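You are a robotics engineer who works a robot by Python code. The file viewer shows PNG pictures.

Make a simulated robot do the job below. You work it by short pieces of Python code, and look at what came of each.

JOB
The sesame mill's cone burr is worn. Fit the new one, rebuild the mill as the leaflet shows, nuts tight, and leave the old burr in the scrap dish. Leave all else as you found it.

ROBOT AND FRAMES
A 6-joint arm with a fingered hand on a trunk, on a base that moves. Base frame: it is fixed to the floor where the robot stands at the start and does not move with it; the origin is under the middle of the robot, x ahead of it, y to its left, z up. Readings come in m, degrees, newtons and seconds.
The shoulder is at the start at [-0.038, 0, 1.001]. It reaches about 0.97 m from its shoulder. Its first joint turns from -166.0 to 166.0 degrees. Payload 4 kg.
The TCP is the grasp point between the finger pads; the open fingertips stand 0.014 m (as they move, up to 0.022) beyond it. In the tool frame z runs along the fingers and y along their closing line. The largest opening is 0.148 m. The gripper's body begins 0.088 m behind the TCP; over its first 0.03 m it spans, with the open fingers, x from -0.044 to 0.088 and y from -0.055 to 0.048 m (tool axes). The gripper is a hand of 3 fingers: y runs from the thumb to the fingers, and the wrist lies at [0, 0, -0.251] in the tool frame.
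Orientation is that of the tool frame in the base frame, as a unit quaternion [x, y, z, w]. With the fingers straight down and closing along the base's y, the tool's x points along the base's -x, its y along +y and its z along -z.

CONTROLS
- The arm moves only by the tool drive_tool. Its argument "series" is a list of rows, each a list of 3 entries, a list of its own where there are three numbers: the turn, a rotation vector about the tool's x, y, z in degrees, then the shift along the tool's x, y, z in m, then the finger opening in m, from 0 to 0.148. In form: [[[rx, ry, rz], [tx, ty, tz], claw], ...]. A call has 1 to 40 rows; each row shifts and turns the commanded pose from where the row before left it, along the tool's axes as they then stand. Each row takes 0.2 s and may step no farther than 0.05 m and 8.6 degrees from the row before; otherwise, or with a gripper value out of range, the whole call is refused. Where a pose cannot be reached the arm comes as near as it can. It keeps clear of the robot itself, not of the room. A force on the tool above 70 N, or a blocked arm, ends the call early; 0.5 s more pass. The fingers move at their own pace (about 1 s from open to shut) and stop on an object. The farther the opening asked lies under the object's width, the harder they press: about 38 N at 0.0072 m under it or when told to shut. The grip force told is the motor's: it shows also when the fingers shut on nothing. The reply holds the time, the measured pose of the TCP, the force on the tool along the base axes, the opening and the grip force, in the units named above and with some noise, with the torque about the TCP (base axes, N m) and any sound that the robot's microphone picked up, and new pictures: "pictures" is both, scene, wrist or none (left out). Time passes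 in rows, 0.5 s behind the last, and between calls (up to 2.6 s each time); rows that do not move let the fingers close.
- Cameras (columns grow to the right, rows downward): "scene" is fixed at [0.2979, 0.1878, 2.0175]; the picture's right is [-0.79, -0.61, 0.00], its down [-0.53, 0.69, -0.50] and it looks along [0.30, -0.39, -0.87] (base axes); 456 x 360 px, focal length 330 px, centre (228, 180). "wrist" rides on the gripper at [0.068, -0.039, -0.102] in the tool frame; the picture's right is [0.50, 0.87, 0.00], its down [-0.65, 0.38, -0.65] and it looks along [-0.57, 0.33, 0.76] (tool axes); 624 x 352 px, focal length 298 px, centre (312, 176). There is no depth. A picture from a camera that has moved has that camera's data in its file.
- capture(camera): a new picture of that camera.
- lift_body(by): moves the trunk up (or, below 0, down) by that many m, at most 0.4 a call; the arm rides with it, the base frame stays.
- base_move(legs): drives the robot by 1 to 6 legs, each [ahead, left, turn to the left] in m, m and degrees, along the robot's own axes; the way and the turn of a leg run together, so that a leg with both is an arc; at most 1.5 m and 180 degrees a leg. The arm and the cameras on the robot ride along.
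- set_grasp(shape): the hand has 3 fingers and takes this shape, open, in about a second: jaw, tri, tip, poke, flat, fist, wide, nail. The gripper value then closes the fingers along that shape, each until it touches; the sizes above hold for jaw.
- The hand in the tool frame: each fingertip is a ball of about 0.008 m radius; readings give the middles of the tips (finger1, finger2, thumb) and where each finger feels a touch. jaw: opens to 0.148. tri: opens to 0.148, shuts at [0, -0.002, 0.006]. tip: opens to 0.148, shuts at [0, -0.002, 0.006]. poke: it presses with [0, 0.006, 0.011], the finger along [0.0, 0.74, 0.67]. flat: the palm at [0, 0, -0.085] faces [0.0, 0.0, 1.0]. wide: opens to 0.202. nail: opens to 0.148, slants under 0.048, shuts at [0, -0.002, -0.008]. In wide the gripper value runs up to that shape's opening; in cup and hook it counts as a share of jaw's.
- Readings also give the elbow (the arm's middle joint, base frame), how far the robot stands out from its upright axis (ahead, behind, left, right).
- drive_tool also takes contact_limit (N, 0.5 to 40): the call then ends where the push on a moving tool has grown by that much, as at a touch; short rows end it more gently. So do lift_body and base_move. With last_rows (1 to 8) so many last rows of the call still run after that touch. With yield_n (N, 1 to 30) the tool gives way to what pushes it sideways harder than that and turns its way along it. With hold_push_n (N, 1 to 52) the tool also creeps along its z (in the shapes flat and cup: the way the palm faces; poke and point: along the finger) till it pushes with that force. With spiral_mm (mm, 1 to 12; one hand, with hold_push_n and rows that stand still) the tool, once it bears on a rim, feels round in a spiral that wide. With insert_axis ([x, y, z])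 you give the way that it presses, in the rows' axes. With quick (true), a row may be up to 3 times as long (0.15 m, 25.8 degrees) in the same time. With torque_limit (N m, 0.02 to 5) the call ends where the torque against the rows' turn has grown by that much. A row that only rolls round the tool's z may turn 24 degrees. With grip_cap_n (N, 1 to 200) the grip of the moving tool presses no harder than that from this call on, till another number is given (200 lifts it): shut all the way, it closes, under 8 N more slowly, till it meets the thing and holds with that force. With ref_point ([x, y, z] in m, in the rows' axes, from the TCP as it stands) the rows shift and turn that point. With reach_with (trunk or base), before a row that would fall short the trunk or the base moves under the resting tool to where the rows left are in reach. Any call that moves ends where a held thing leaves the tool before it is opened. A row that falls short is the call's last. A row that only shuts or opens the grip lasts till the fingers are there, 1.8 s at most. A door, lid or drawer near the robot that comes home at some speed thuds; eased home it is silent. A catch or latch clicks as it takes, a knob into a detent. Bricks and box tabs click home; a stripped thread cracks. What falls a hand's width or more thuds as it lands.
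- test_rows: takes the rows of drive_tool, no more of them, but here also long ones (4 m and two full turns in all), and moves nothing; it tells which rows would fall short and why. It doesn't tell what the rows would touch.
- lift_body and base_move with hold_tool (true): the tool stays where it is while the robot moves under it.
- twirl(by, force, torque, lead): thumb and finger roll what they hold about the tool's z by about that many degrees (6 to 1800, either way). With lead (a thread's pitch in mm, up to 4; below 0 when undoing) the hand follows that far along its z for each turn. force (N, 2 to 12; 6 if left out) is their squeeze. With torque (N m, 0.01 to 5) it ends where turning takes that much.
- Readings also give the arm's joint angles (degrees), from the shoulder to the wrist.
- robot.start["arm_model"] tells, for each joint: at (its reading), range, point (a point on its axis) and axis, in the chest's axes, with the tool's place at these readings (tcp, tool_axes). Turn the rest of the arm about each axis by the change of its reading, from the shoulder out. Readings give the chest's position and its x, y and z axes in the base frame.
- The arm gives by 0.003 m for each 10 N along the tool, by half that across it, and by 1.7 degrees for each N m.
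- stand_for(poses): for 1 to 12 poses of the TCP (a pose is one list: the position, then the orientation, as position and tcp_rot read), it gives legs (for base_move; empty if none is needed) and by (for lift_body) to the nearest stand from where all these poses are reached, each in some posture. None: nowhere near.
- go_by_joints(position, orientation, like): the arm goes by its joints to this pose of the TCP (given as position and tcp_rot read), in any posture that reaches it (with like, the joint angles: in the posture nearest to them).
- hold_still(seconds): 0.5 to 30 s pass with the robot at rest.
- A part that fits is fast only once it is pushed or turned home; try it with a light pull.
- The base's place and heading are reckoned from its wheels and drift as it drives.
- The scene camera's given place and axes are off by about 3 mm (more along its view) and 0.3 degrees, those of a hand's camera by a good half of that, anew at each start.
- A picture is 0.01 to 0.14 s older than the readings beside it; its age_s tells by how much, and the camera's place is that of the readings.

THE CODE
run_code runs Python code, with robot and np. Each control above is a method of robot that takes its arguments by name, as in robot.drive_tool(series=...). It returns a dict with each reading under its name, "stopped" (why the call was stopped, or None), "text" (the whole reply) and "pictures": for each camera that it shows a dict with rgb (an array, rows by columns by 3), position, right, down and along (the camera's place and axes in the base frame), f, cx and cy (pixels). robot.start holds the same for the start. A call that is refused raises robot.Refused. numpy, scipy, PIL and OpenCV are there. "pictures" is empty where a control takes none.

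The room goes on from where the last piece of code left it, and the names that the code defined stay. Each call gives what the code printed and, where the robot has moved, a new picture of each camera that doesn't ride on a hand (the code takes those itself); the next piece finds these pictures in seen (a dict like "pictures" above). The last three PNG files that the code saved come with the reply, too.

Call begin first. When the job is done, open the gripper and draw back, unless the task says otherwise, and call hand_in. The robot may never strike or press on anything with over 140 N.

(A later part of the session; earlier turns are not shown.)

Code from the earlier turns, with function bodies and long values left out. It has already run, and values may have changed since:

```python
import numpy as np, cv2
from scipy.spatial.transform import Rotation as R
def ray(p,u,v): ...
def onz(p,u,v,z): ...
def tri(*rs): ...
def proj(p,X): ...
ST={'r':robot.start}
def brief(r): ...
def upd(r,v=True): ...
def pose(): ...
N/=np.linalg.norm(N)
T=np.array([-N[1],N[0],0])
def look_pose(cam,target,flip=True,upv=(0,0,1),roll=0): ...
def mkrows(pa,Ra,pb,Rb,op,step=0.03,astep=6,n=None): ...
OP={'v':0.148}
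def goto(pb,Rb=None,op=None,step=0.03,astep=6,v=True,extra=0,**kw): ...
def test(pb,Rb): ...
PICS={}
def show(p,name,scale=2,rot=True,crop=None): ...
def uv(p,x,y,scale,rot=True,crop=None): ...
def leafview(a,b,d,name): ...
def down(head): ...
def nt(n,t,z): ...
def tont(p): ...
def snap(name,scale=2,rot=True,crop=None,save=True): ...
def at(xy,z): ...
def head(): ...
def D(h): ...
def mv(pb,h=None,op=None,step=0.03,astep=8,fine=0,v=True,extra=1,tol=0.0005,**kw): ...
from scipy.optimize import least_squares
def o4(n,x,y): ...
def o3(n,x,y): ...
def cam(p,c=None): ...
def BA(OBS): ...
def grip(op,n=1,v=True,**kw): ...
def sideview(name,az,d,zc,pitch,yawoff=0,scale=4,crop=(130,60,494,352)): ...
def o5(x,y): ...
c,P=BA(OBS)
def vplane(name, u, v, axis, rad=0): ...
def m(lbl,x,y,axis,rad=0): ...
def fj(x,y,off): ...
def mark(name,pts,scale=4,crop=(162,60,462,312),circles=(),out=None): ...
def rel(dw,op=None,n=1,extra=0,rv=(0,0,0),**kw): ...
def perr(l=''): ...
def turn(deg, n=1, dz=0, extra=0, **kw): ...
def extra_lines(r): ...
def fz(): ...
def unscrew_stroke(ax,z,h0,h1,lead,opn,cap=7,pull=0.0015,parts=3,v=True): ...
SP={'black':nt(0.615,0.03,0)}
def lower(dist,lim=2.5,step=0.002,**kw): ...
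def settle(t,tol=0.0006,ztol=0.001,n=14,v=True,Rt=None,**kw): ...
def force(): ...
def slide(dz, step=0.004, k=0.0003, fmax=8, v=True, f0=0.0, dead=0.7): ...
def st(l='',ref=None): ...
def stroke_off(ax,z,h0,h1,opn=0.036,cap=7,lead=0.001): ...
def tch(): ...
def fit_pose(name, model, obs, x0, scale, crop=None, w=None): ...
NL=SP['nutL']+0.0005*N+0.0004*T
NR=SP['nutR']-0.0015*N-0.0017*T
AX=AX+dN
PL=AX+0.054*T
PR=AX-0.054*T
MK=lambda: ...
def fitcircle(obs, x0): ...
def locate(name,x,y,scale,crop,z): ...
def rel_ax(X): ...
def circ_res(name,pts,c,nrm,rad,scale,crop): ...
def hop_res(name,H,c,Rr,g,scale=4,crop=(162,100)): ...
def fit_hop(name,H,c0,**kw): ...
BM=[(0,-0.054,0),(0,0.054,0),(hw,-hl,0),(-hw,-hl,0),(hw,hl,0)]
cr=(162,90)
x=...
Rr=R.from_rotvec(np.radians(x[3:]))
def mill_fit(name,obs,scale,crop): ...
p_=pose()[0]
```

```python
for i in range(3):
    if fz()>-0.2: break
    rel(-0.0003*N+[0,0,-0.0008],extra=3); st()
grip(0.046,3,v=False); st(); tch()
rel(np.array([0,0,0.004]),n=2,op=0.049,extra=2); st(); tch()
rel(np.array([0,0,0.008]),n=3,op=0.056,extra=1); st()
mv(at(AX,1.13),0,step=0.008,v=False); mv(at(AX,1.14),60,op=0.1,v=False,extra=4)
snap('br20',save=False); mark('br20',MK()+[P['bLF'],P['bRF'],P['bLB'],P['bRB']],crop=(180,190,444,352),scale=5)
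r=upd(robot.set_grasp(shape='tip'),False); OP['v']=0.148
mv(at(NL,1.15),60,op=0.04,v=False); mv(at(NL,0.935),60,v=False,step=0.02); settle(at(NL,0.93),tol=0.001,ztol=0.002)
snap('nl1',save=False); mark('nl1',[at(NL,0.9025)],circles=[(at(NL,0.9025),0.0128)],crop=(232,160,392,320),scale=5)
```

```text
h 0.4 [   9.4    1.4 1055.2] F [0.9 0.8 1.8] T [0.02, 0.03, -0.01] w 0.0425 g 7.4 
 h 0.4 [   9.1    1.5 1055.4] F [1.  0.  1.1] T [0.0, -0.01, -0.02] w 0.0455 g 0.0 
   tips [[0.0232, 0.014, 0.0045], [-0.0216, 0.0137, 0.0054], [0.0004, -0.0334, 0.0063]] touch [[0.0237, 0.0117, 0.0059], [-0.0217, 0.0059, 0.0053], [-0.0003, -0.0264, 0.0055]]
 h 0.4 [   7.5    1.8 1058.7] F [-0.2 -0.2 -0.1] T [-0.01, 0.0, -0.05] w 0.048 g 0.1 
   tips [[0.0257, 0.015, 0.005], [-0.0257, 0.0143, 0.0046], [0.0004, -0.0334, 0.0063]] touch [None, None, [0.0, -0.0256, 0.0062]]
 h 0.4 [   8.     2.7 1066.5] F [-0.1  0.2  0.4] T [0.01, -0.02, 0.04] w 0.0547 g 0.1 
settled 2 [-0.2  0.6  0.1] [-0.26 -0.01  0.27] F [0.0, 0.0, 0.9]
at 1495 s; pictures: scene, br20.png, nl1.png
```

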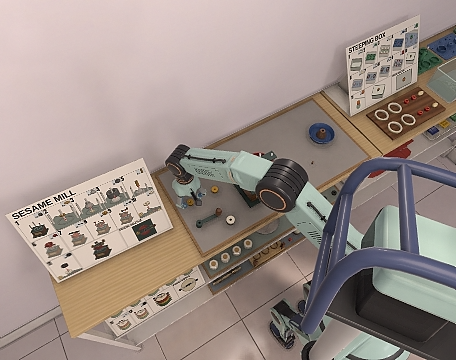

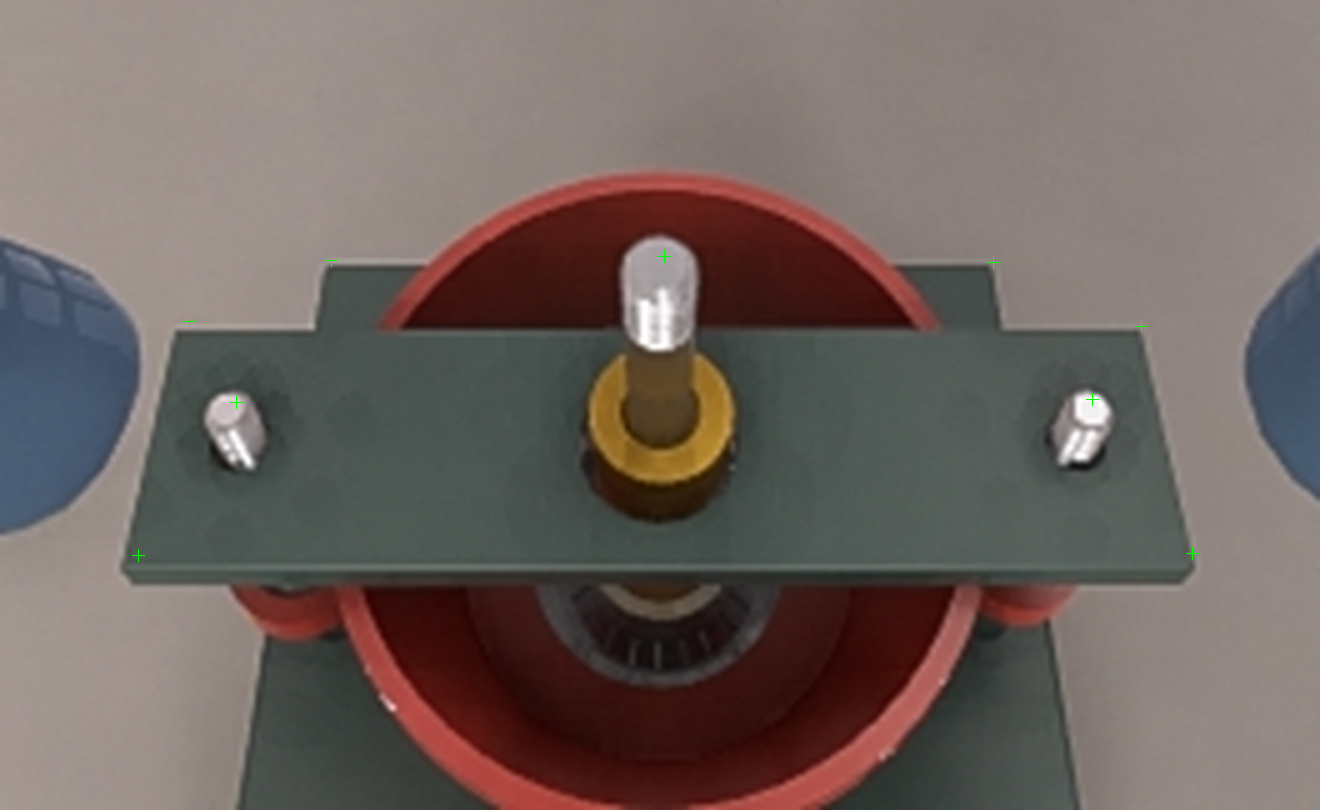

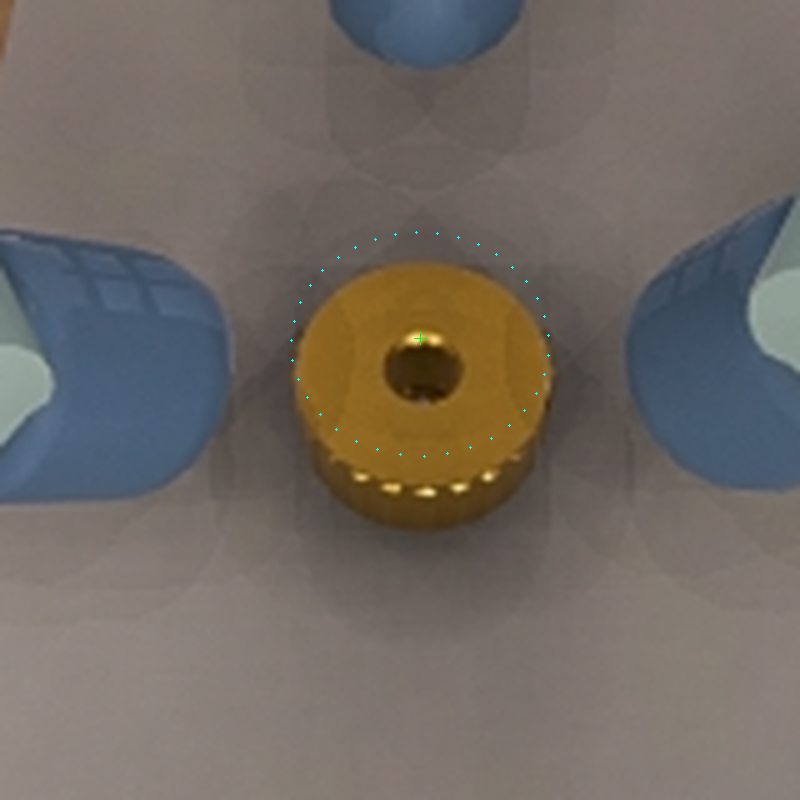

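```python
NL2=at(locate('nl1',423,367,5,(232,160),0.9025),0)
ST['ref']=NL2
mv(at(NL2,0.9052),60,step=0.004,contact_limit=2.5,v=False); settle(at(NL2,0.9050),tol=0.0007,ztol=0.0006); st(); tch()
snap('nl2',5,crop=(232,130,392,290))
grip(0.0,5,v=False,grip_cap_n=7); st(); tch()
mv(at(NL2,0.92),60,step=0.004,v=False,extra=3); st(); tch()
ST['ref']=PL
mv(at(NL2,1.14),60,step=0.02,v=False); mv(at(PL,1.14),55,step=0.02,v=False)
mv(at(PL,1.088),55,step=0.006,v=False,contact_limit=3); settle(at(PL,1.088),tol=0.0006); st(); tch()
snap('nl3',save=False); mark('nl3',MK()+[P['bLF'],P['bRF'],P['bLB'],P['bRB']],crop=(232,130,472,330),scale=5)
```

```text
settled 8 [0.4 0.3 0.1] [ 0.05 -0.15 -0.25] F [0.8, -0.7, -0.2]
 h 60.2 [  0.3   0.4 905.1] F [ 0.8 -0.7 -0.2] T [0.04, 0.0, 0.0] w 0.0391 g 0.0 
   tips [[0.0241, 0.0142, 0.0059], [-0.0244, 0.0128, 0.0065], [-0.0001, -0.0283, 0.0064]] touch None
 h 60.2 [  0.3   0.3 905. ] F [-0.2 -0.1  0.2] T [0.0, -0.01, 0.02] w 0.0195 g 7.0 
   tips [[0.0153, 0.0079, 0.0057], [-0.016, 0.009, 0.006], [-0.0002, -0.0169, 0.0056]] touch [[0.0098, 0.0077, 0.0065], [-0.0105, 0.0067, 0.0061], [0.0002, -0.0116, 0.0066]]
 h 59.9 [  0.2  -0.6 919.4] F [-0.   0.  -0.4] T [0.01, 0.01, 0.02] w 0.0195 g 7.0 
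   tips [[0.0153, 0.0079, 0.0057], [-0.016, 0.009, 0.006], [-0.0002, -0.0169, 0.0056]] touch [[0.0102, 0.0068, 0.0057], [-0.0103, 0.0082, 0.0057], [-0.0001, -0.0103, 0.0062]]
settled 6 [-0.1 -0.6 -0.7] [ 0.15  0.05 -0.02] F [0.1, -0.3, -0.1]
 h 55.0 [   0.1   -0.6 1087.3] F [ 0.1 -0.3 -0.1] T [-0.01, -0.01, -0.03] w 0.0205 g 6.8 
   tips [[0.0155, 0.009, 0.0058], [-0.016, 0.009, 0.006], [0.0001, -0.0169, 0.0049]] touch [[0.0099, 0.0063, 0.0064], [-0.0111, 0.0073, 0.0063], [-0.0005, -0.0107, 0.0055]]
at 1519 s; pictures: scene, nl2.png, nl3.png
```

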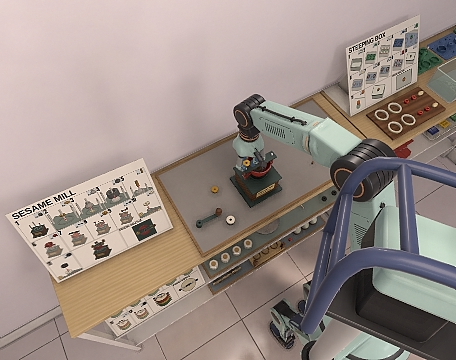

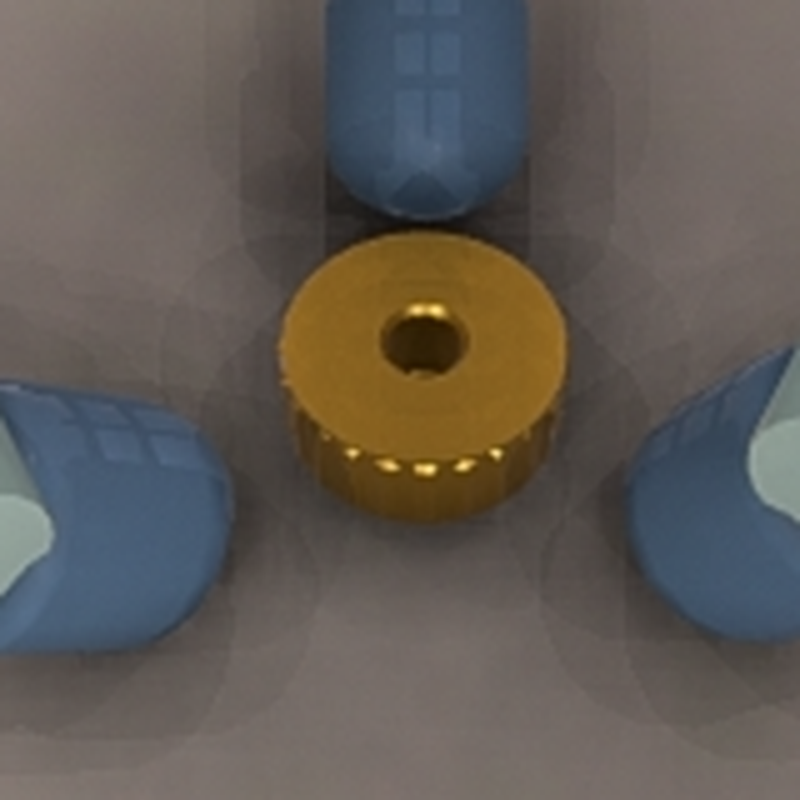

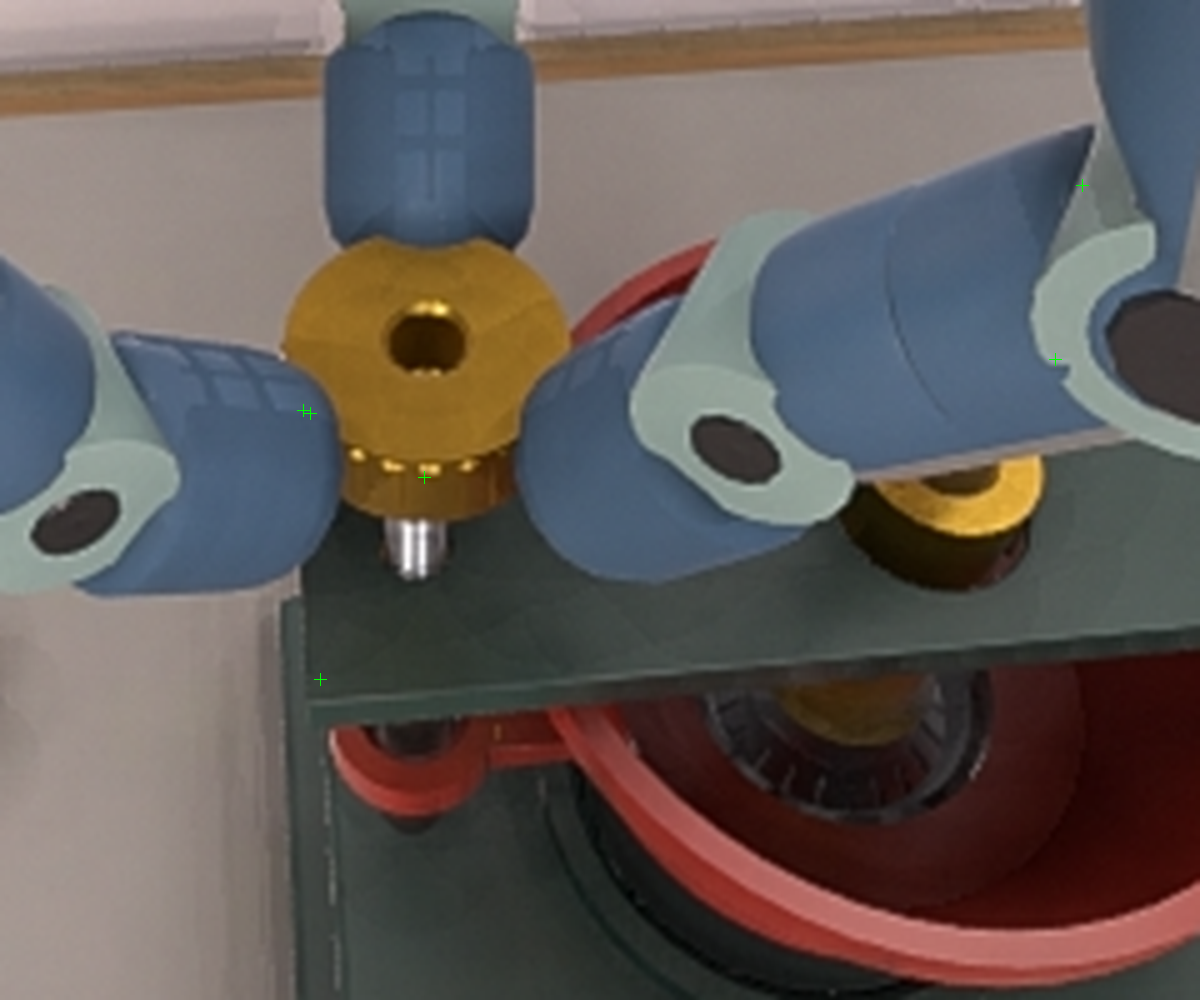

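```python
cr=(232,130); zt=pose()[0][2]
def camdir(name):
    a=cam(name)['along'].copy(); a[2]=0; return a/np.linalg.norm(a)
sb=locate('nl3',416,580,5,cr,1.0525)+0.003*camdir('nl3'); nt_=locate('nl3',428,339,5,cr,zt-0.0022)
print('stud',rel_ax(sb),'nut',rel_ax(nt_),'tcp',rel_ax(pose()[0]))
d=at(sb-nt_,0); print(tont(d)*1000)
p_=pose()[0]
settle(p_+d*0.85+[0,0,-0.005],tol=0.0005); st()
snap('nl4',save=False); mark('nl4',MK(),crop=(252,160,392,290),scale=6)
lower(0.012,lim=2.5,step=0.001); upd(robot.hold_still(seconds=0.5),False); st(); tch()
snap('nl5',save=False); mark('nl5',MK(),crop=(252,160,392,290),scale=6)
```

```text
stud [  -2.6   55.  1052.5] nut [   0.5   53.9 1085.1] tcp [   0.1   53.4 1087.3]
[-3.0756  1.1788  0.    ]
settled 1 [ 0.2  0.  -0.5] [0.   0.   0.24] F [0.0, 0.6, -0.1]
 h 54.8 [  -2.4    0.6 1081.8] F [ 0.   0.6 -0.1] T [0.0, -0.04, -0.02] w 0.0205 g 7.0 
lower h 54.8 [  -1.9    0.5 1072. ] F [ 0.6  0.3 -0.6] T [-0.05, 0.0, 0.0] w 0.0204 g 6.9 ['stopped in row 12: the force on the tool changed by as much as was ask']
 h 54.8 [  -2.3    0.4 1072.1] F [ 1.5 -0.2 -1.3] T [-0.01, 0.0, 0.01] w 0.0204 g 7.2 
   tips [[0.0155, 0.009, 0.0058], [-0.016, 0.009, 0.006], [0.0001, -0.0169, 0.0049]] touch [[0.0099, 0.007, 0.0055], [-0.0105, 0.0079, 0.0064], [0.0005, -0.0113, 0.0048]]
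at 1523 s; pictures: scene, nl4.png, nl5.png
```

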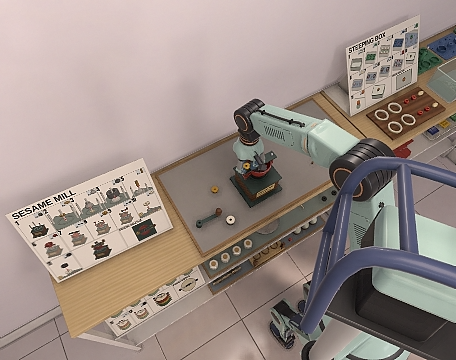

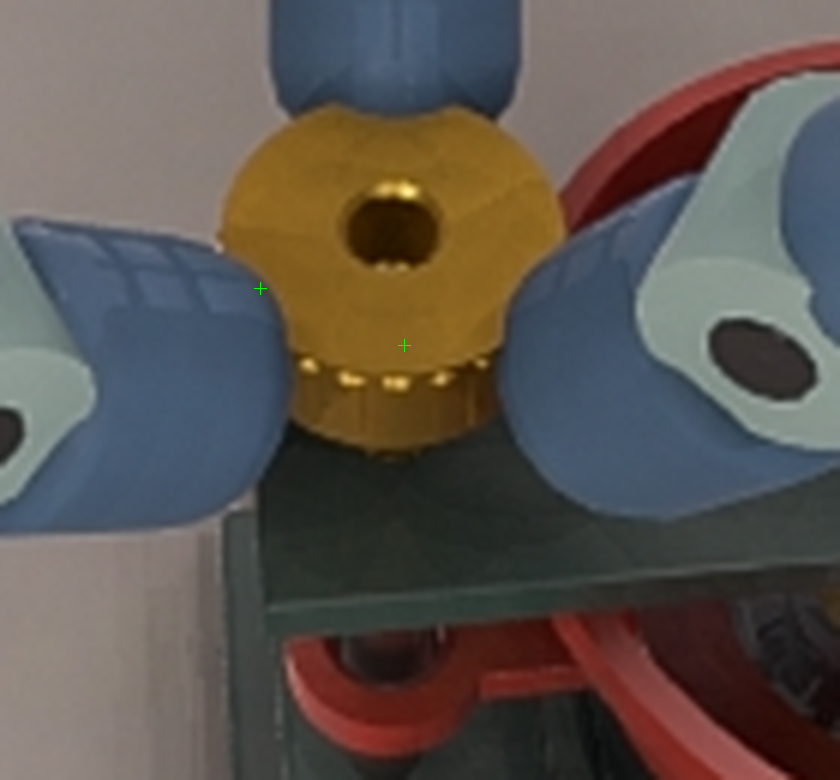

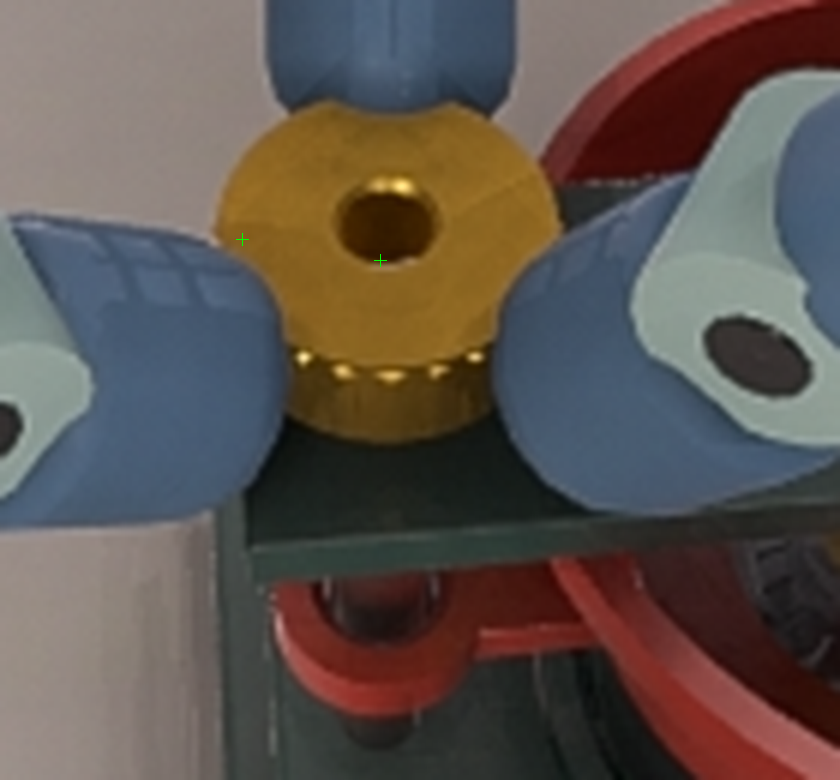

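```python
rel(0.0005*N+[0,0,-0.0008],extra=3); st()
for i in range(4):
    turn(15,n=2,dz=-0.0001,extra=3); st()
    if abs(ST['r']['ft_torque'][2])>0.15: break
for i in range(3):
    rel(np.array([0,0,0.0012]),extra=3); st('pull')
    if fz()<-2: break
```

```text
h 54.8 [  -2.1    0.4 1072. ] F [ 0.6  0.1 -0.7] T [0.03, -0.02, 0.02] w 0.0204 g 6.6 
 h 39.8 [  -3.2   -0.6 1073. ] F [2.1 1.7 0.1] T [0.01, -0.04, 0.02] w 0.0206 g 7.8 
 h 25.2 [  -2.9    0.  1072.9] F [0.6 0.8 0.3] T [0.02, -0.01, 0.04] w 0.0206 g 7.0 
 h 10.0 [  -2.7    0.  1072.3] F [1.9 1.3 2.6] T [-0.01, 0.0, 0.01] w 0.0206 g 6.9 
 h -4.9 [  -2.6    0.3 1072.2] F [2.4 1.7 2.6] T [-0.01, -0.05, 0.05] w 0.0206 g 7.5 
pull h -4.9 [  -2.9    0.2 1072.8] F [ 3.3  0.3 -0.4] T [0.02, -0.04, 0.05] w 0.0202 g 7.1 
pull h -4.9 [  -1.7    0.3 1073.1] F [ 1.4  0.3 -1.8] T [0.02, 0.0, 0.03] w 0.0203 g 7.0 
pull h -4.8 [  -1.7    0.  1073.5] F [ 1.8  1.6 -4.3] T [-0.01, -0.02, 0.07] w 0.0202 g 7.1
at 1531 s; pictures: scene
```

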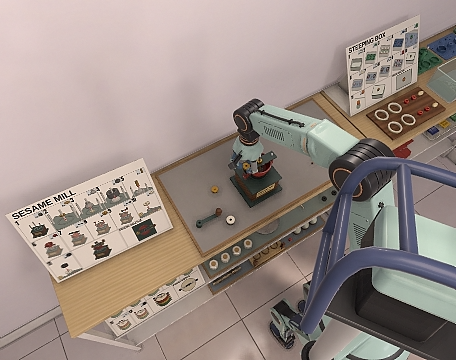

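```python
def stroke_on(ax,z,h0,h1,opn=0.036,cap=7,lead=0.001,tl=0.1,row=10):
    grip(opn,1,v=False)
    r=mv(at(ax,z),h0,v=False,astep=8); settle(at(ax,z),tol=0.001,ztol=0.0009,n=4,v=False)
    if np.linalg.norm(force())>3: st('unexpected'); return 'stop',0
    grip(0.0,4,v=False,grip_cap_n=cap)
    d=h0-h1; ha=head()
    r=turn(d,n=int(np.ceil(abs(d)/row)),dz=-lead*d/360,extra=2,torque_limit=tl)
    st('on'); done=ha-head()
    if r['stopped'] or abs(r['ft_torque'][2])>0.1: return 'torque',done
    if np.linalg.norm(force())>8: return 'stop',done
    return 'ok',done
PLs=PL-0.001*N+0.0002*T
onL=60
for i in range(12):
    res,d=stroke_on(PLs,1.0722-onL/360*0.001,65,-5); onL+=d
    if res!='ok': break
print(res,onL)
snap('nl6',save=False); mark('nl6',MK(),circles=[(at(PL,1.0663),0.0128)],crop=(212,110,432,300),scale=4)
```

```text
on h -5.3 [  -1.3    1.8 1072.2] F [ 0.6 -0.3  0.2] T [0.01, -0.02, 0.03] w 0.0204 g 5.0 
on h -5.0 [  -0.8    1.  1072.2] F [-1.8  1.1  0.1] T [0.01, 0.03, 0.0] w 0.0188 g 7.0 
on h -5.2 [  -1.4   -1.4 1071.5] F [-4.   0.7  0.1] T [0.01, 0.02, 0.03] w 0.0191 g 6.8 
on h -4.9 [  -1.6    0.1 1071.6] F [-1.  -0.5  0.1] T [0.0, 0.02, 0.04] w 0.019 g 5.8 
on h -5.3 [  -0.7    0.6 1072. ] F [-3.8  0.3 -0.1] T [0.03, 0.03, 0.04] w 0.0186 g 7.3 
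on h -5.3 [  -1.7    0.6 1070.8] F [-3.   0.7 -0.2] T [0.01, 0.0, 0.02] w 0.02 g 6.7 
on h -5.4 [  -0.7    1.  1070.3] F [-1.2  2.7 -0.3] T [0.06, -0.01, 0.0] w 0.0205 g 6.9 
on h -5.4 [  -1.6   -0.3 1068.8] F [-1.6  2.6  0.2] T [0.05, 0.0, 0.06] w 0.0189 g 7.3 
on h -5.0 [  -1.4   -0.2 1069.9] F [-1.4  1.5  0.5] T [0.01, -0.02, 0.01] w 0.0189 g 7.4 
on h -5.1 [  -1.2    0.3 1069.6] F [-0.2 -0.   1.2] T [-0.01, 0.03, 0.03] w 0.0208 g 5.0 
on h -5.0 [  -1.1    0.2 1069.9] F [-0.4  0.9 -0.8] T [-0.01, -0.03, 0.04] w 0.0213 g 4.6 
on h -5.0 [  -0.6   -0.8 1069.6] F [-0.7  0.2  0.3] T [-0.01, 0.0, 0.05] w 0.0218 g 5.6 
ok 901.7402636163636
at 1633 s; pictures: scene, nl6.png
```

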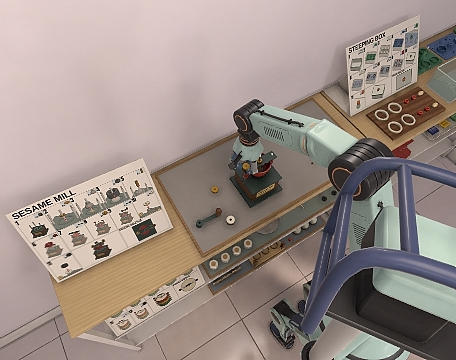

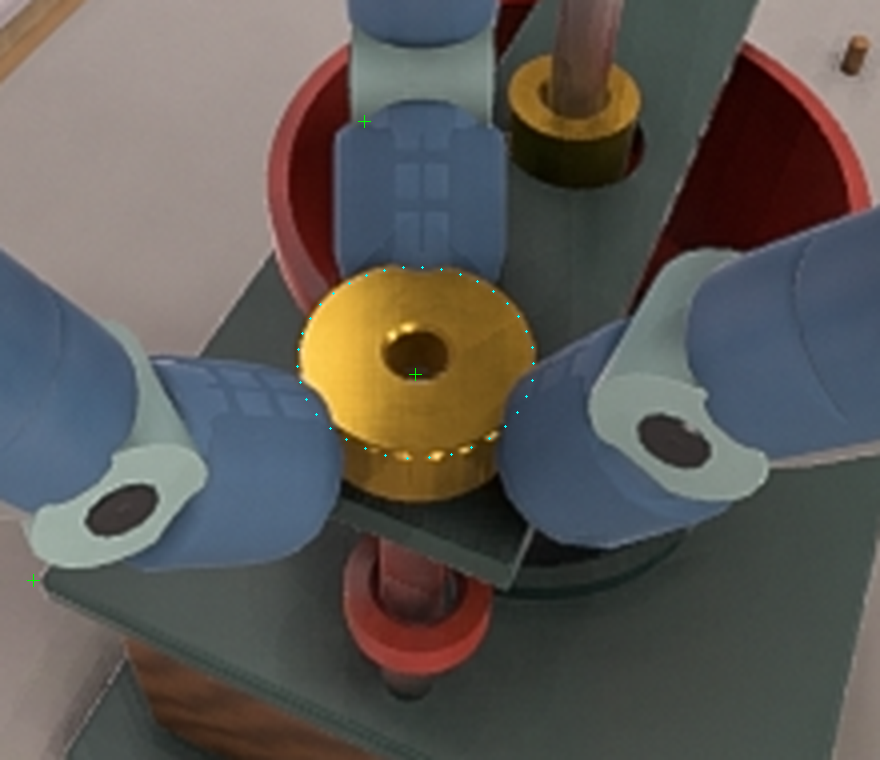

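```python
import inspect
print(onL, ST['h'], OP, pose())
print(ST['r']['text'])
```

```text
901.7402636163636 -5 {'v': 0.0} (array([ 0.6261, -0.3208,  1.0696]), Rotation.from_matrix(array([[ 0.4317,  0.902 , -0.0028],
                            [ 0.902 , -0.4317,  0.0006],
                            [-0.0006, -0.0028, -1.    ]])))
clock: 1633.3
position: [0.6261, -0.3208, 1.0696]
tcp_rot: [0.846, 0.533, -0.001, -0.001]
contact_force: [-0.6, 0.0, -0.2]
mean force: [-0.66, 0.19, 0.31]
ft_torque: [-0.01, 0.0, 0.05]
gripper_width: 0.0218
grip_force: 5.6
shape: tip
fingertips: [[0.0166, 0.0093, 0.0054], [-0.015, 0.0093, 0.0063], [0.0002, -0.0183, 0.0047]]
touch: [[0.0113, 0.0059, 0.0061], [-0.01, 0.0063, 0.0058], [0.0006, -0.0116, 0.0051]]
joint angles: [-7.6, 17.2, 0.0, 92.2, -1.1, 63.0, 14.3]
elbow: [0.3122, -0.2558, 1.4428]
joints allow a turn about the tool's z of: [150.0, -180.0]
trunk travel left (down, up): [-0.27, 0.047]
robot x, y, heading: [0.1444, -0.2172, -19.2]
stands out: [0.537, 0.281, 0.363, 0.26]
chest position: [0.0934, -0.1997, 1.1245]
chest axes: [[0.9342, -0.3292, -0.1373], [0.3323, 0.9432, 0.0], [0.1294, -0.0456, 0.9905]]
at 1633 s; pictures: none, as the robot has not moved
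```

```python
for k in range(6):
    res,d=stroke_on(PLs,max(1.0683,1.0722-onL/360*0.001),65,-5); onL+=d
    print(res,round(d),round(onL))
    if res!='ok': break
```

```text
on h -5.0 [  -1.2    1.7 1068.6] F [ 0.5 -0.8 -0.2] T [-0.03, 0.01, -0.01] w 0.0229 g 4.3 
ok 70 972
on h -4.8 [  -2.    -0.5 1067.7] F [1.4 0.9 0.5] T [0.0, -0.04, 0.0] w 0.0204 g 5.2 
ok 70 1041
on h -5.2 [  -1.2    0.  1068.2] F [-2.3  1.9 -0.3] T [0.03, 0.0, 0.01] w 0.0187 g 7.4 
ok 70 1112
on h -5.0 [  -0.8    0.2 1069.3] F [ 1.7  1.8 -0.4] T [0.06, -0.02, 0.05] w 0.0216 g 7.1 
ok 70 1181
on h -5.4 [  -1.3    0.7 1067.1] F [-0.3  1.8 -0.4] T [0.01, 0.0, 0.03] w 0.0215 g 4.9 
ok 70 1252
on h -5.0 [  -1.4    0.  1067.1] F [1.4 3.6 0.2] T [0.05, -0.06, 0.1] w 0.0218 g 7.2 
ok 70 1322
at 1682 s; pictures: scene
```

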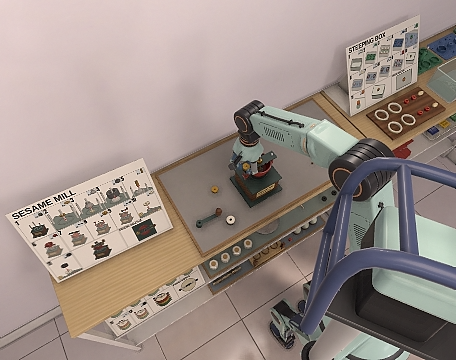

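```python
for k in range(4):
    res,d=stroke_on(PLs,max(1.0688,1.0722-onL/360*0.001),65,-5); onL+=d
    print(res,round(d),round(onL), ST['r']['stopped'])
    if res!='ok': break
print(ST['r']['text'])
snap('a',2)
```

```text
on h -4.9 [  -1.9    0.6 1069.1] F [-0.9  0.8  0.3] T [-0.01, 0.03, 0.05] w 0.0213 g 5.2 
ok 70 1392 None
on h -5.0 [  -0.8    0.4 1067.7] F [-1.2  0.1  0.2] T [0.02, -0.01, 0.05] w 0.0202 g 7.1 
ok 70 1461 None
on h -5.2 [  -0.5    0.6 1068.7] F [-1.5  0.6  0.1] T [0.02, 0.06, 0.13] w 0.0187 g 6.8 
torque 70 1531 None
clock: 1708.6
position: [0.6267, -0.3195, 1.0687]
tcp_rot: [0.847, 0.532, -0.002, 0.001]
contact_force: [-0.8, 0.8, -0.2]
mean force: [-1.54, 0.56, 0.14]
ft_torque: [0.02, 0.06, 0.13]
gripper_width: 0.0187
grip_force: 6.8
shape: tip
fingertips: [[0.0164, 0.0074, 0.0064], [-0.0137, 0.0101, 0.0059], [-0.0005, -0.0183, 0.0062]]
touch: [[0.0111, 0.0036, 0.0062], [-0.0103, 0.0061, 0.0057], [-0.0013, -0.0129, 0.0057]]
joint angles: [-7.8, 17.2, 0.0, 92.1, -1.4, 62.9, 14.6]
elbow: [0.3104, -0.2548, 1.4438]
joints allow a turn about the tool's z of: [150.0, -180.0]
trunk travel left (down, up): [-0.27, 0.047]
robot x, y, heading: [0.1444, -0.2172, -19.2]
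stands out: [0.537, 0.281, 0.363, 0.26]
chest position: [0.0935, -0.1997, 1.1244]
chest axes: [[0.9342, -0.3292, -0.1374], [0.3323, 0.9432, 0.0], [0.1296, -0.0457, 0.9905]]
at 1709 s; pictures: scene, a.png
```

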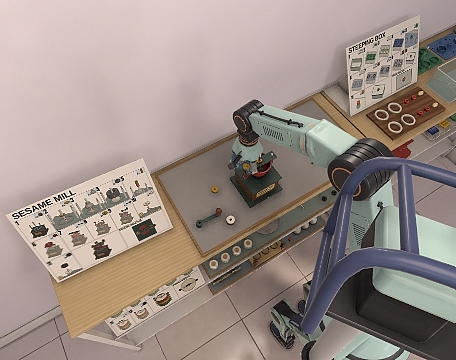

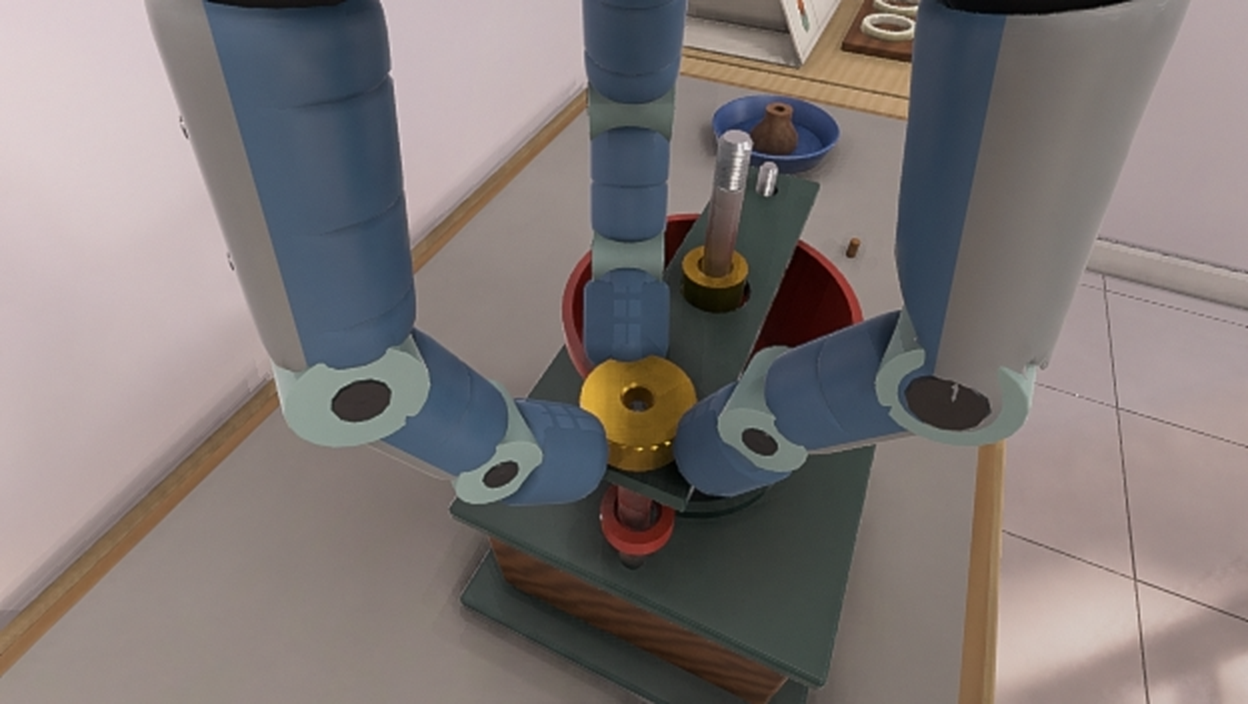

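```python
def tighten(ax,z,h0,cap=12,target=0.25,stepdeg=4,maxdeg=60,opn=0.036):
    grip(opn,1,v=False)
    mv(at(ax,z),h0,v=False,astep=8); settle(at(ax,z),tol=0.0008,ztol=0.0009,n=6,v=False)
    grip(0.0,4,v=False,grip_cap_n=cap); st('gripped')
    tot=0
    while tot<maxdeg:
        r=turn(stepdeg,n=1,extra=3); tot+=stepdeg
        snd=[l for l in r['text'].split('\n') if 'sound' in l or 'crack' in l]
        print(tot,r['ft_torque'],np.round(force(),1),r['gripper_width'],r['grip_force'],r['fingertips'][2],snd)
        if r['stopped'] or r['ft_torque'][2]>=target or snd: break
    return tot
t=tighten(PLs,1.068,55,cap=12,target=0.24)
snap('a',3,crop=(162,100,462,300))
```

```text
gripped h 55.0 [  -1.3    0.2 1066.5] F [-0.4 -0.1  0.2] T [0.0, 0.01, -0.01] w 0.0204 g 12.2 
4 [-0.01, -0.02, 0.03] [-0.7  0.1 -0.4] 0.0201 11.8 [0.0002, -0.0165, 0.0049] []
8 [-0.03, 0.0, 0.08] [-0.1  0.1  0. ] 0.0198 12.1 [0.0004, -0.0177, 0.0067] []
12 [0.01, 0.02, 0.07] [ 0.   0.4 -0.2] 0.0198 12.4 [0.0004, -0.0177, 0.0067] []
16 [0.01, -0.02, 0.06] [-0.1  0.6  0.2] 0.0198 11.6 [0.0004, -0.0177, 0.0067] []
20 [0.01, 0.01, 0.13] [-0.2  0.2 -0.2] 0.0198 12.0 [0.0004, -0.0177, 0.0067] []
24 [0.04, 0.02, 0.05] [ 0.  -0.1  0.4] 0.0198 12.0 [0.0004, -0.0177, 0.0067] []
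28 [-0.02, -0.02, 0.1] [ 0.3 -0.3 -0. ] 0.0198 11.8 [0.0004, -0.0177, 0.0067] []
32 [0.03, 0.0, 0.06] [ 0.2 -0.3  0.3] 0.0198 12.2 [0.0004, -0.0177, 0.0067] []
36 [-0.02, 0.02, 0.11] [ 0.4 -0.1  0.2] 0.0202 11.8 [0.0002, -0.0167, 0.0046] []
40 [-0.02, -0.03, 0.16] [ 1.7 -2.  -0.1] 0.0202 11.8 [0.0002, -0.0167, 0.0046] []
44 [-0.01, -0.04, 0.14] [ 1.5 -0.9  0.3] 0.0204 12.4 [0.0002, -0.0167, 0.0046] []
48 [0.01, 0.0, 0.13] [0.4 0.  0. ] 0.0204 11.7 [-0.0001, -0.0163, 0.0062] []
52 [-0.02, -0.03, 0.11] [0.2 0.3 0.2] 0.0204 11.4 [-0.0001, -0.0163, 0.0062] []
56 [-0.04, -0.02, 0.16] [ 1.6  1.4 -0.6] 0.0204 12.2 [-0.0001, -0.0163, 0.0062] []
60 [-0.01, -0.01, 0.15] [ 2.2  1.7 -0.2] 0.0206 12.4 [-0.0001, -0.0167, 0.0047] []
at 1730 s; pictures: scene, a.png
```

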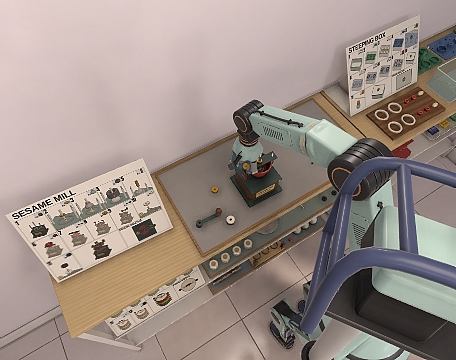

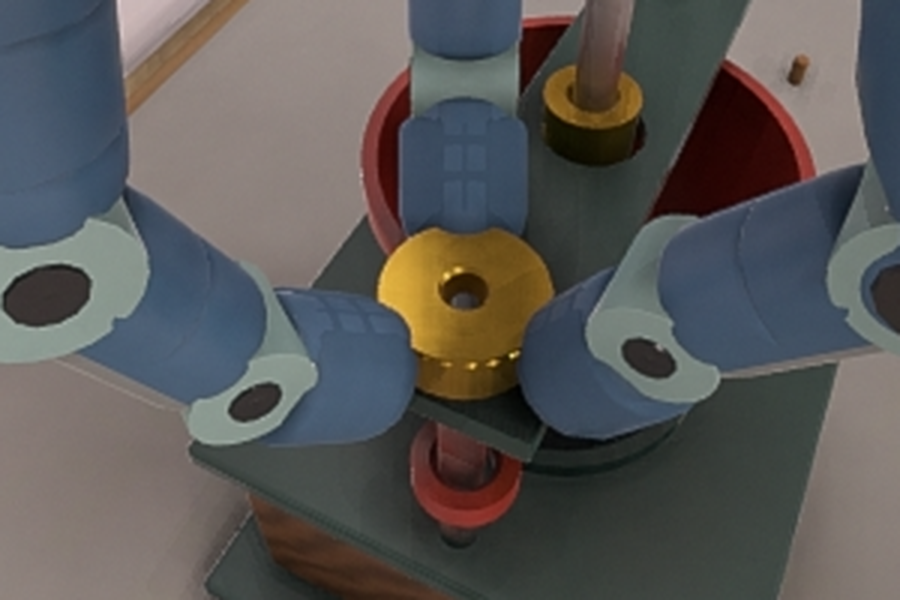

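```python
t=tighten(PLs,1.068,55,cap=15,target=0.27,maxdeg=52)
snap('a',3,crop=(162,100,462,300))
```

```text
gripped h 54.9 [  -2.8    0.2 1067.9] F [ 0.5 -0.6  0.1] T [0.01, -0.05, 0.0] w 0.0194 g 14.8 
4 [0.01, 0.04, 0.02] [ 0.3 -0.7 -0.2] 0.0201 14.8 [-0.0003, -0.0163, 0.0053] []
8 [-0.03, -0.02, 0.13] [-0.7 -3.2  0.2] 0.0201 15.1 [-0.0003, -0.0163, 0.0053] []
12 [-0.02, 0.02, 0.25] [-1.9 -2.   0.1] 0.0201 14.7 [-0.0003, -0.0163, 0.0053] []
16 [0.0, -0.02, 0.22] [-0.9 -0.2 -0.4] 0.02 15.1 [-0.0003, -0.0163, 0.0053] []
20 [0.01, -0.03, 0.23] [-2.4 -1.2  0. ] 0.0201 14.7 [-0.0003, -0.0163, 0.0053] []
24 [-0.02, 0.0, 0.25] [-1.3 -0.   0.1] 0.0201 15.0 [-0.0003, -0.0163, 0.0053] []
28 [-0.06, -0.03, 0.26] [-2.8 -0.9 -0.8] 0.0199 15.0 [-0.0003, -0.0163, 0.0053] []
32 [0.0, -0.03, 0.31] [-3.3 -0.6  0.3] 0.0199 14.9 [-0.0003, -0.0163, 0.0053] []
at 1744 s; pictures: scene, a.png
```

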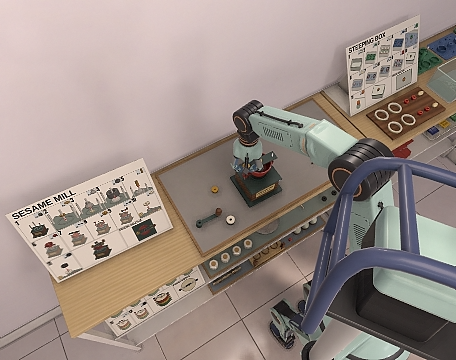

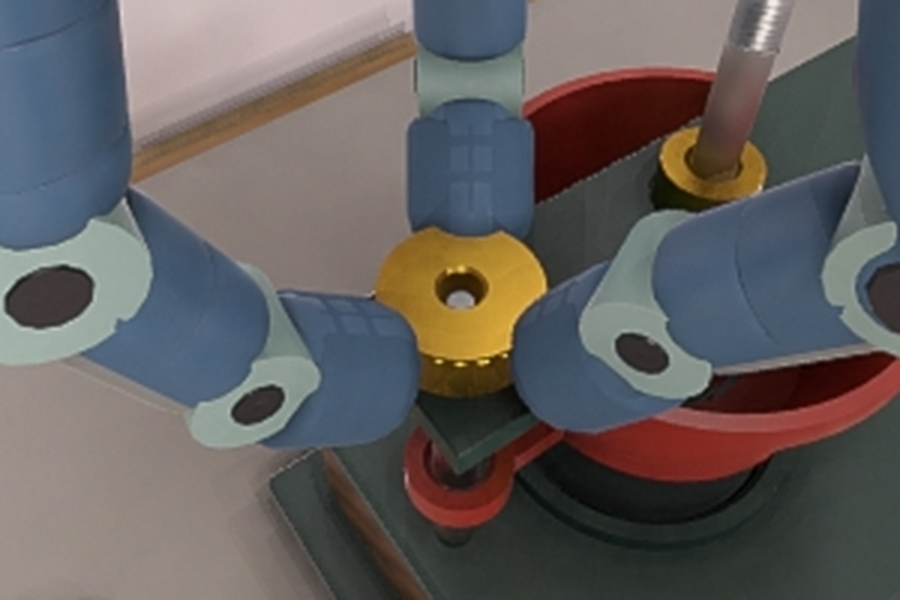

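```python
grip(0.04,2)
st('open')
p,_=pose()
mv(at(p[:2],1.15),op=0.04,v=False)
mv(at(p[:2],1.15),60,v=False)
snap('top',2)
print('NR',NR,tont(NR) if len(NR)==3 else tont(at(NR,0.9)))
print({k:(np.round(v,4) if not isinstance(v,tuple) else v) for k,v in SP.items()})
```

```text
op 0.04 w 0.0394 F 0.0 [[0.0241, 0.0145, 0.006], [-0.0248, 0.0143, 0.0058], [-0.0001, -0.0277, 0.0064]] [-0.6, 0.3, 0.7] None []
open h 22.8 [  -0.7    1.1 1068.6] F [-0.6 -0.  -0.5] T [0.01, -0.02, 0.01] w 0.0394 g 0.0 
NR [ 0.7172 -0.2499  0.9044] [0.7593 0.0179 0.9044]
{'black': array([ 0.5896, -0.1861,  0.9038]), 'ivory': array([ 0.59  , -0.1841,  0.9133]), 'crank': array([ 0.6696, -0.1056,  0.9074]), 'nutL': array([ 0.7547, -0.1514,  0.9035]), 'nutR': array([ 0.7192, -0.2488,  0.9044]), 'bridge': array([ 0.746 , -0.2044,  0.9111]), 'hopper': array([ 0.6194, -0.5841,  0.9221]), 'sleeve': array([ 0.4269, -0.6707,  0.9206]), 'ring': array([ 0.4716, -0.4915,  0.9194])}
at 1749 s; pictures: scene, top.png
```

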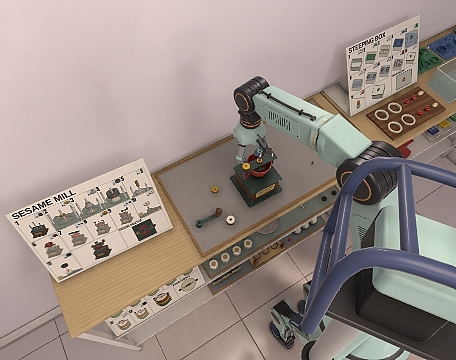

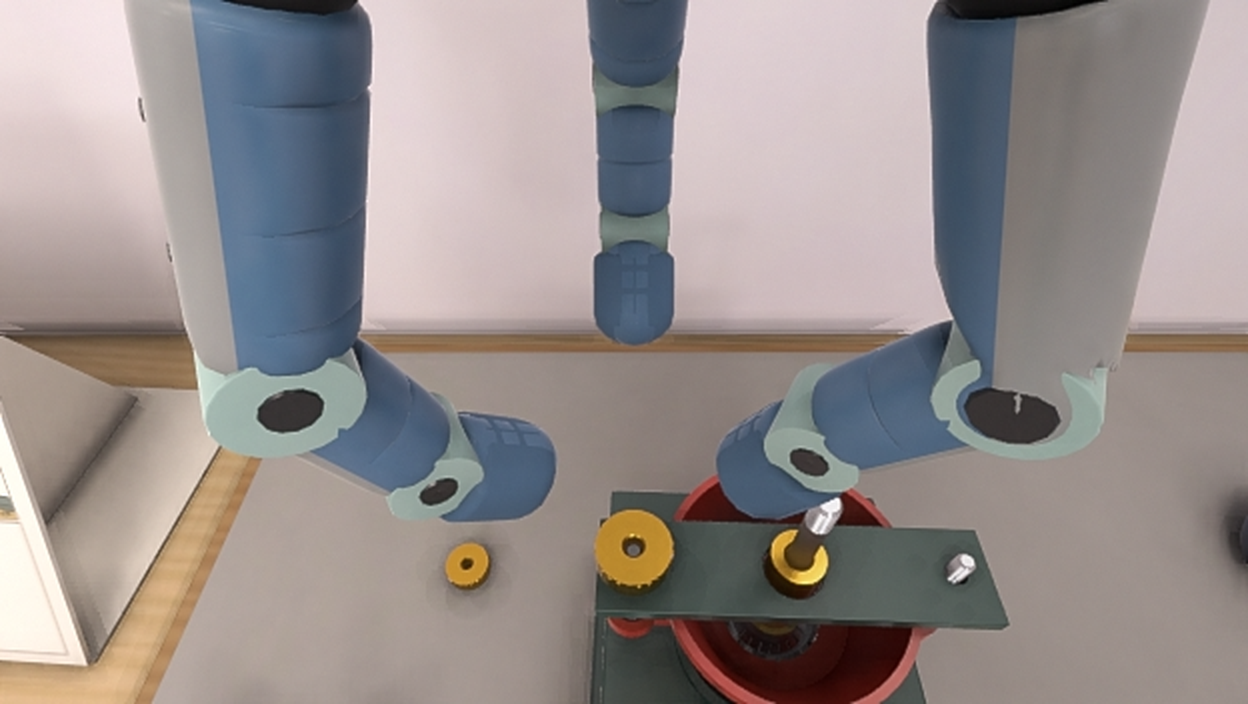

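```python
print('nutL',rel_ax(locate('top',634,548,2,(0,0),1.0663)))
print('shaft',rel_ax(locate('top',829,510,2,(0,0),1.100)))
print('studR',rel_ax(locate('top',965,563,2,(0,0),1.063)))
X=locate('top',467,563,2,(0,0),0.9025); print('nutR',X,tont(X),tont(NR))
mark('top',[at(AX,1.1),at(PR,1.063),at(PL,1.0663)],crop=(280,220,520,352),scale=5,circles=[(at(PL,1.0663),0.0128)])
print(P.keys() if isinstance(P,dict) else P)
```

```text
nutL [  -1.6   54.  1066.3]
shaft [  -5.     0.6 1100. ]
studR [  -5.5  -52.5 1063. ]
nutR [ 0.7152 -0.2494  0.9025] [0.7572 0.0176 0.9025] [0.7593 0.0179 0.9044]
dict_keys(['top', 'nutL', 'pBL', 'pFL', 'pBR', 'pFR', 'bLF', 'bLB', 'bRF', 'bRB', 'knob', 'burr'])
at 1749 s; pictures: top.png
```

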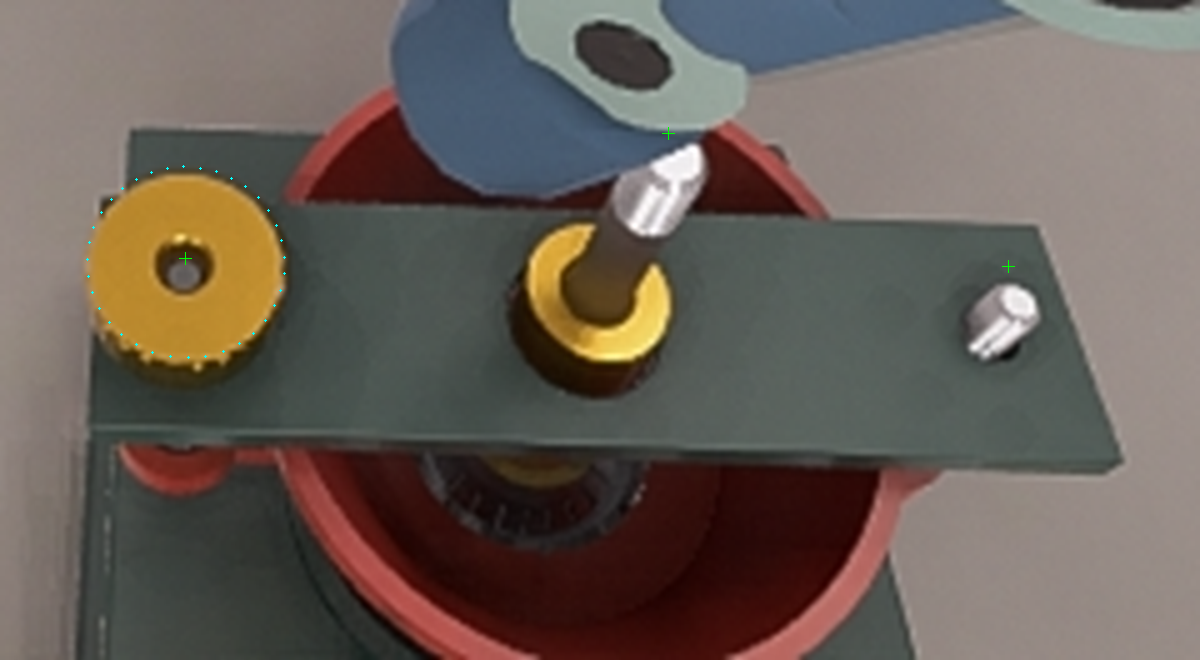

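```python
NR2=np.array([0.7152,-0.2494,0.9025])
mv(at(NR2[:2],1.15),60,v=False)
mv(at(NR2[:2],0.93),60,v=False); settle(at(NR2[:2],0.93))
snap('a',2,save=False)
mark('a',[NR2],circles=[(NR2,0.0128)])
```

```text
settled 8 [-0.6  0.3 -1.4] [-0.16  0.2   0.01] F [0.7, -1.2, 0.1]
at 1758 s; pictures: scene, a.png
```

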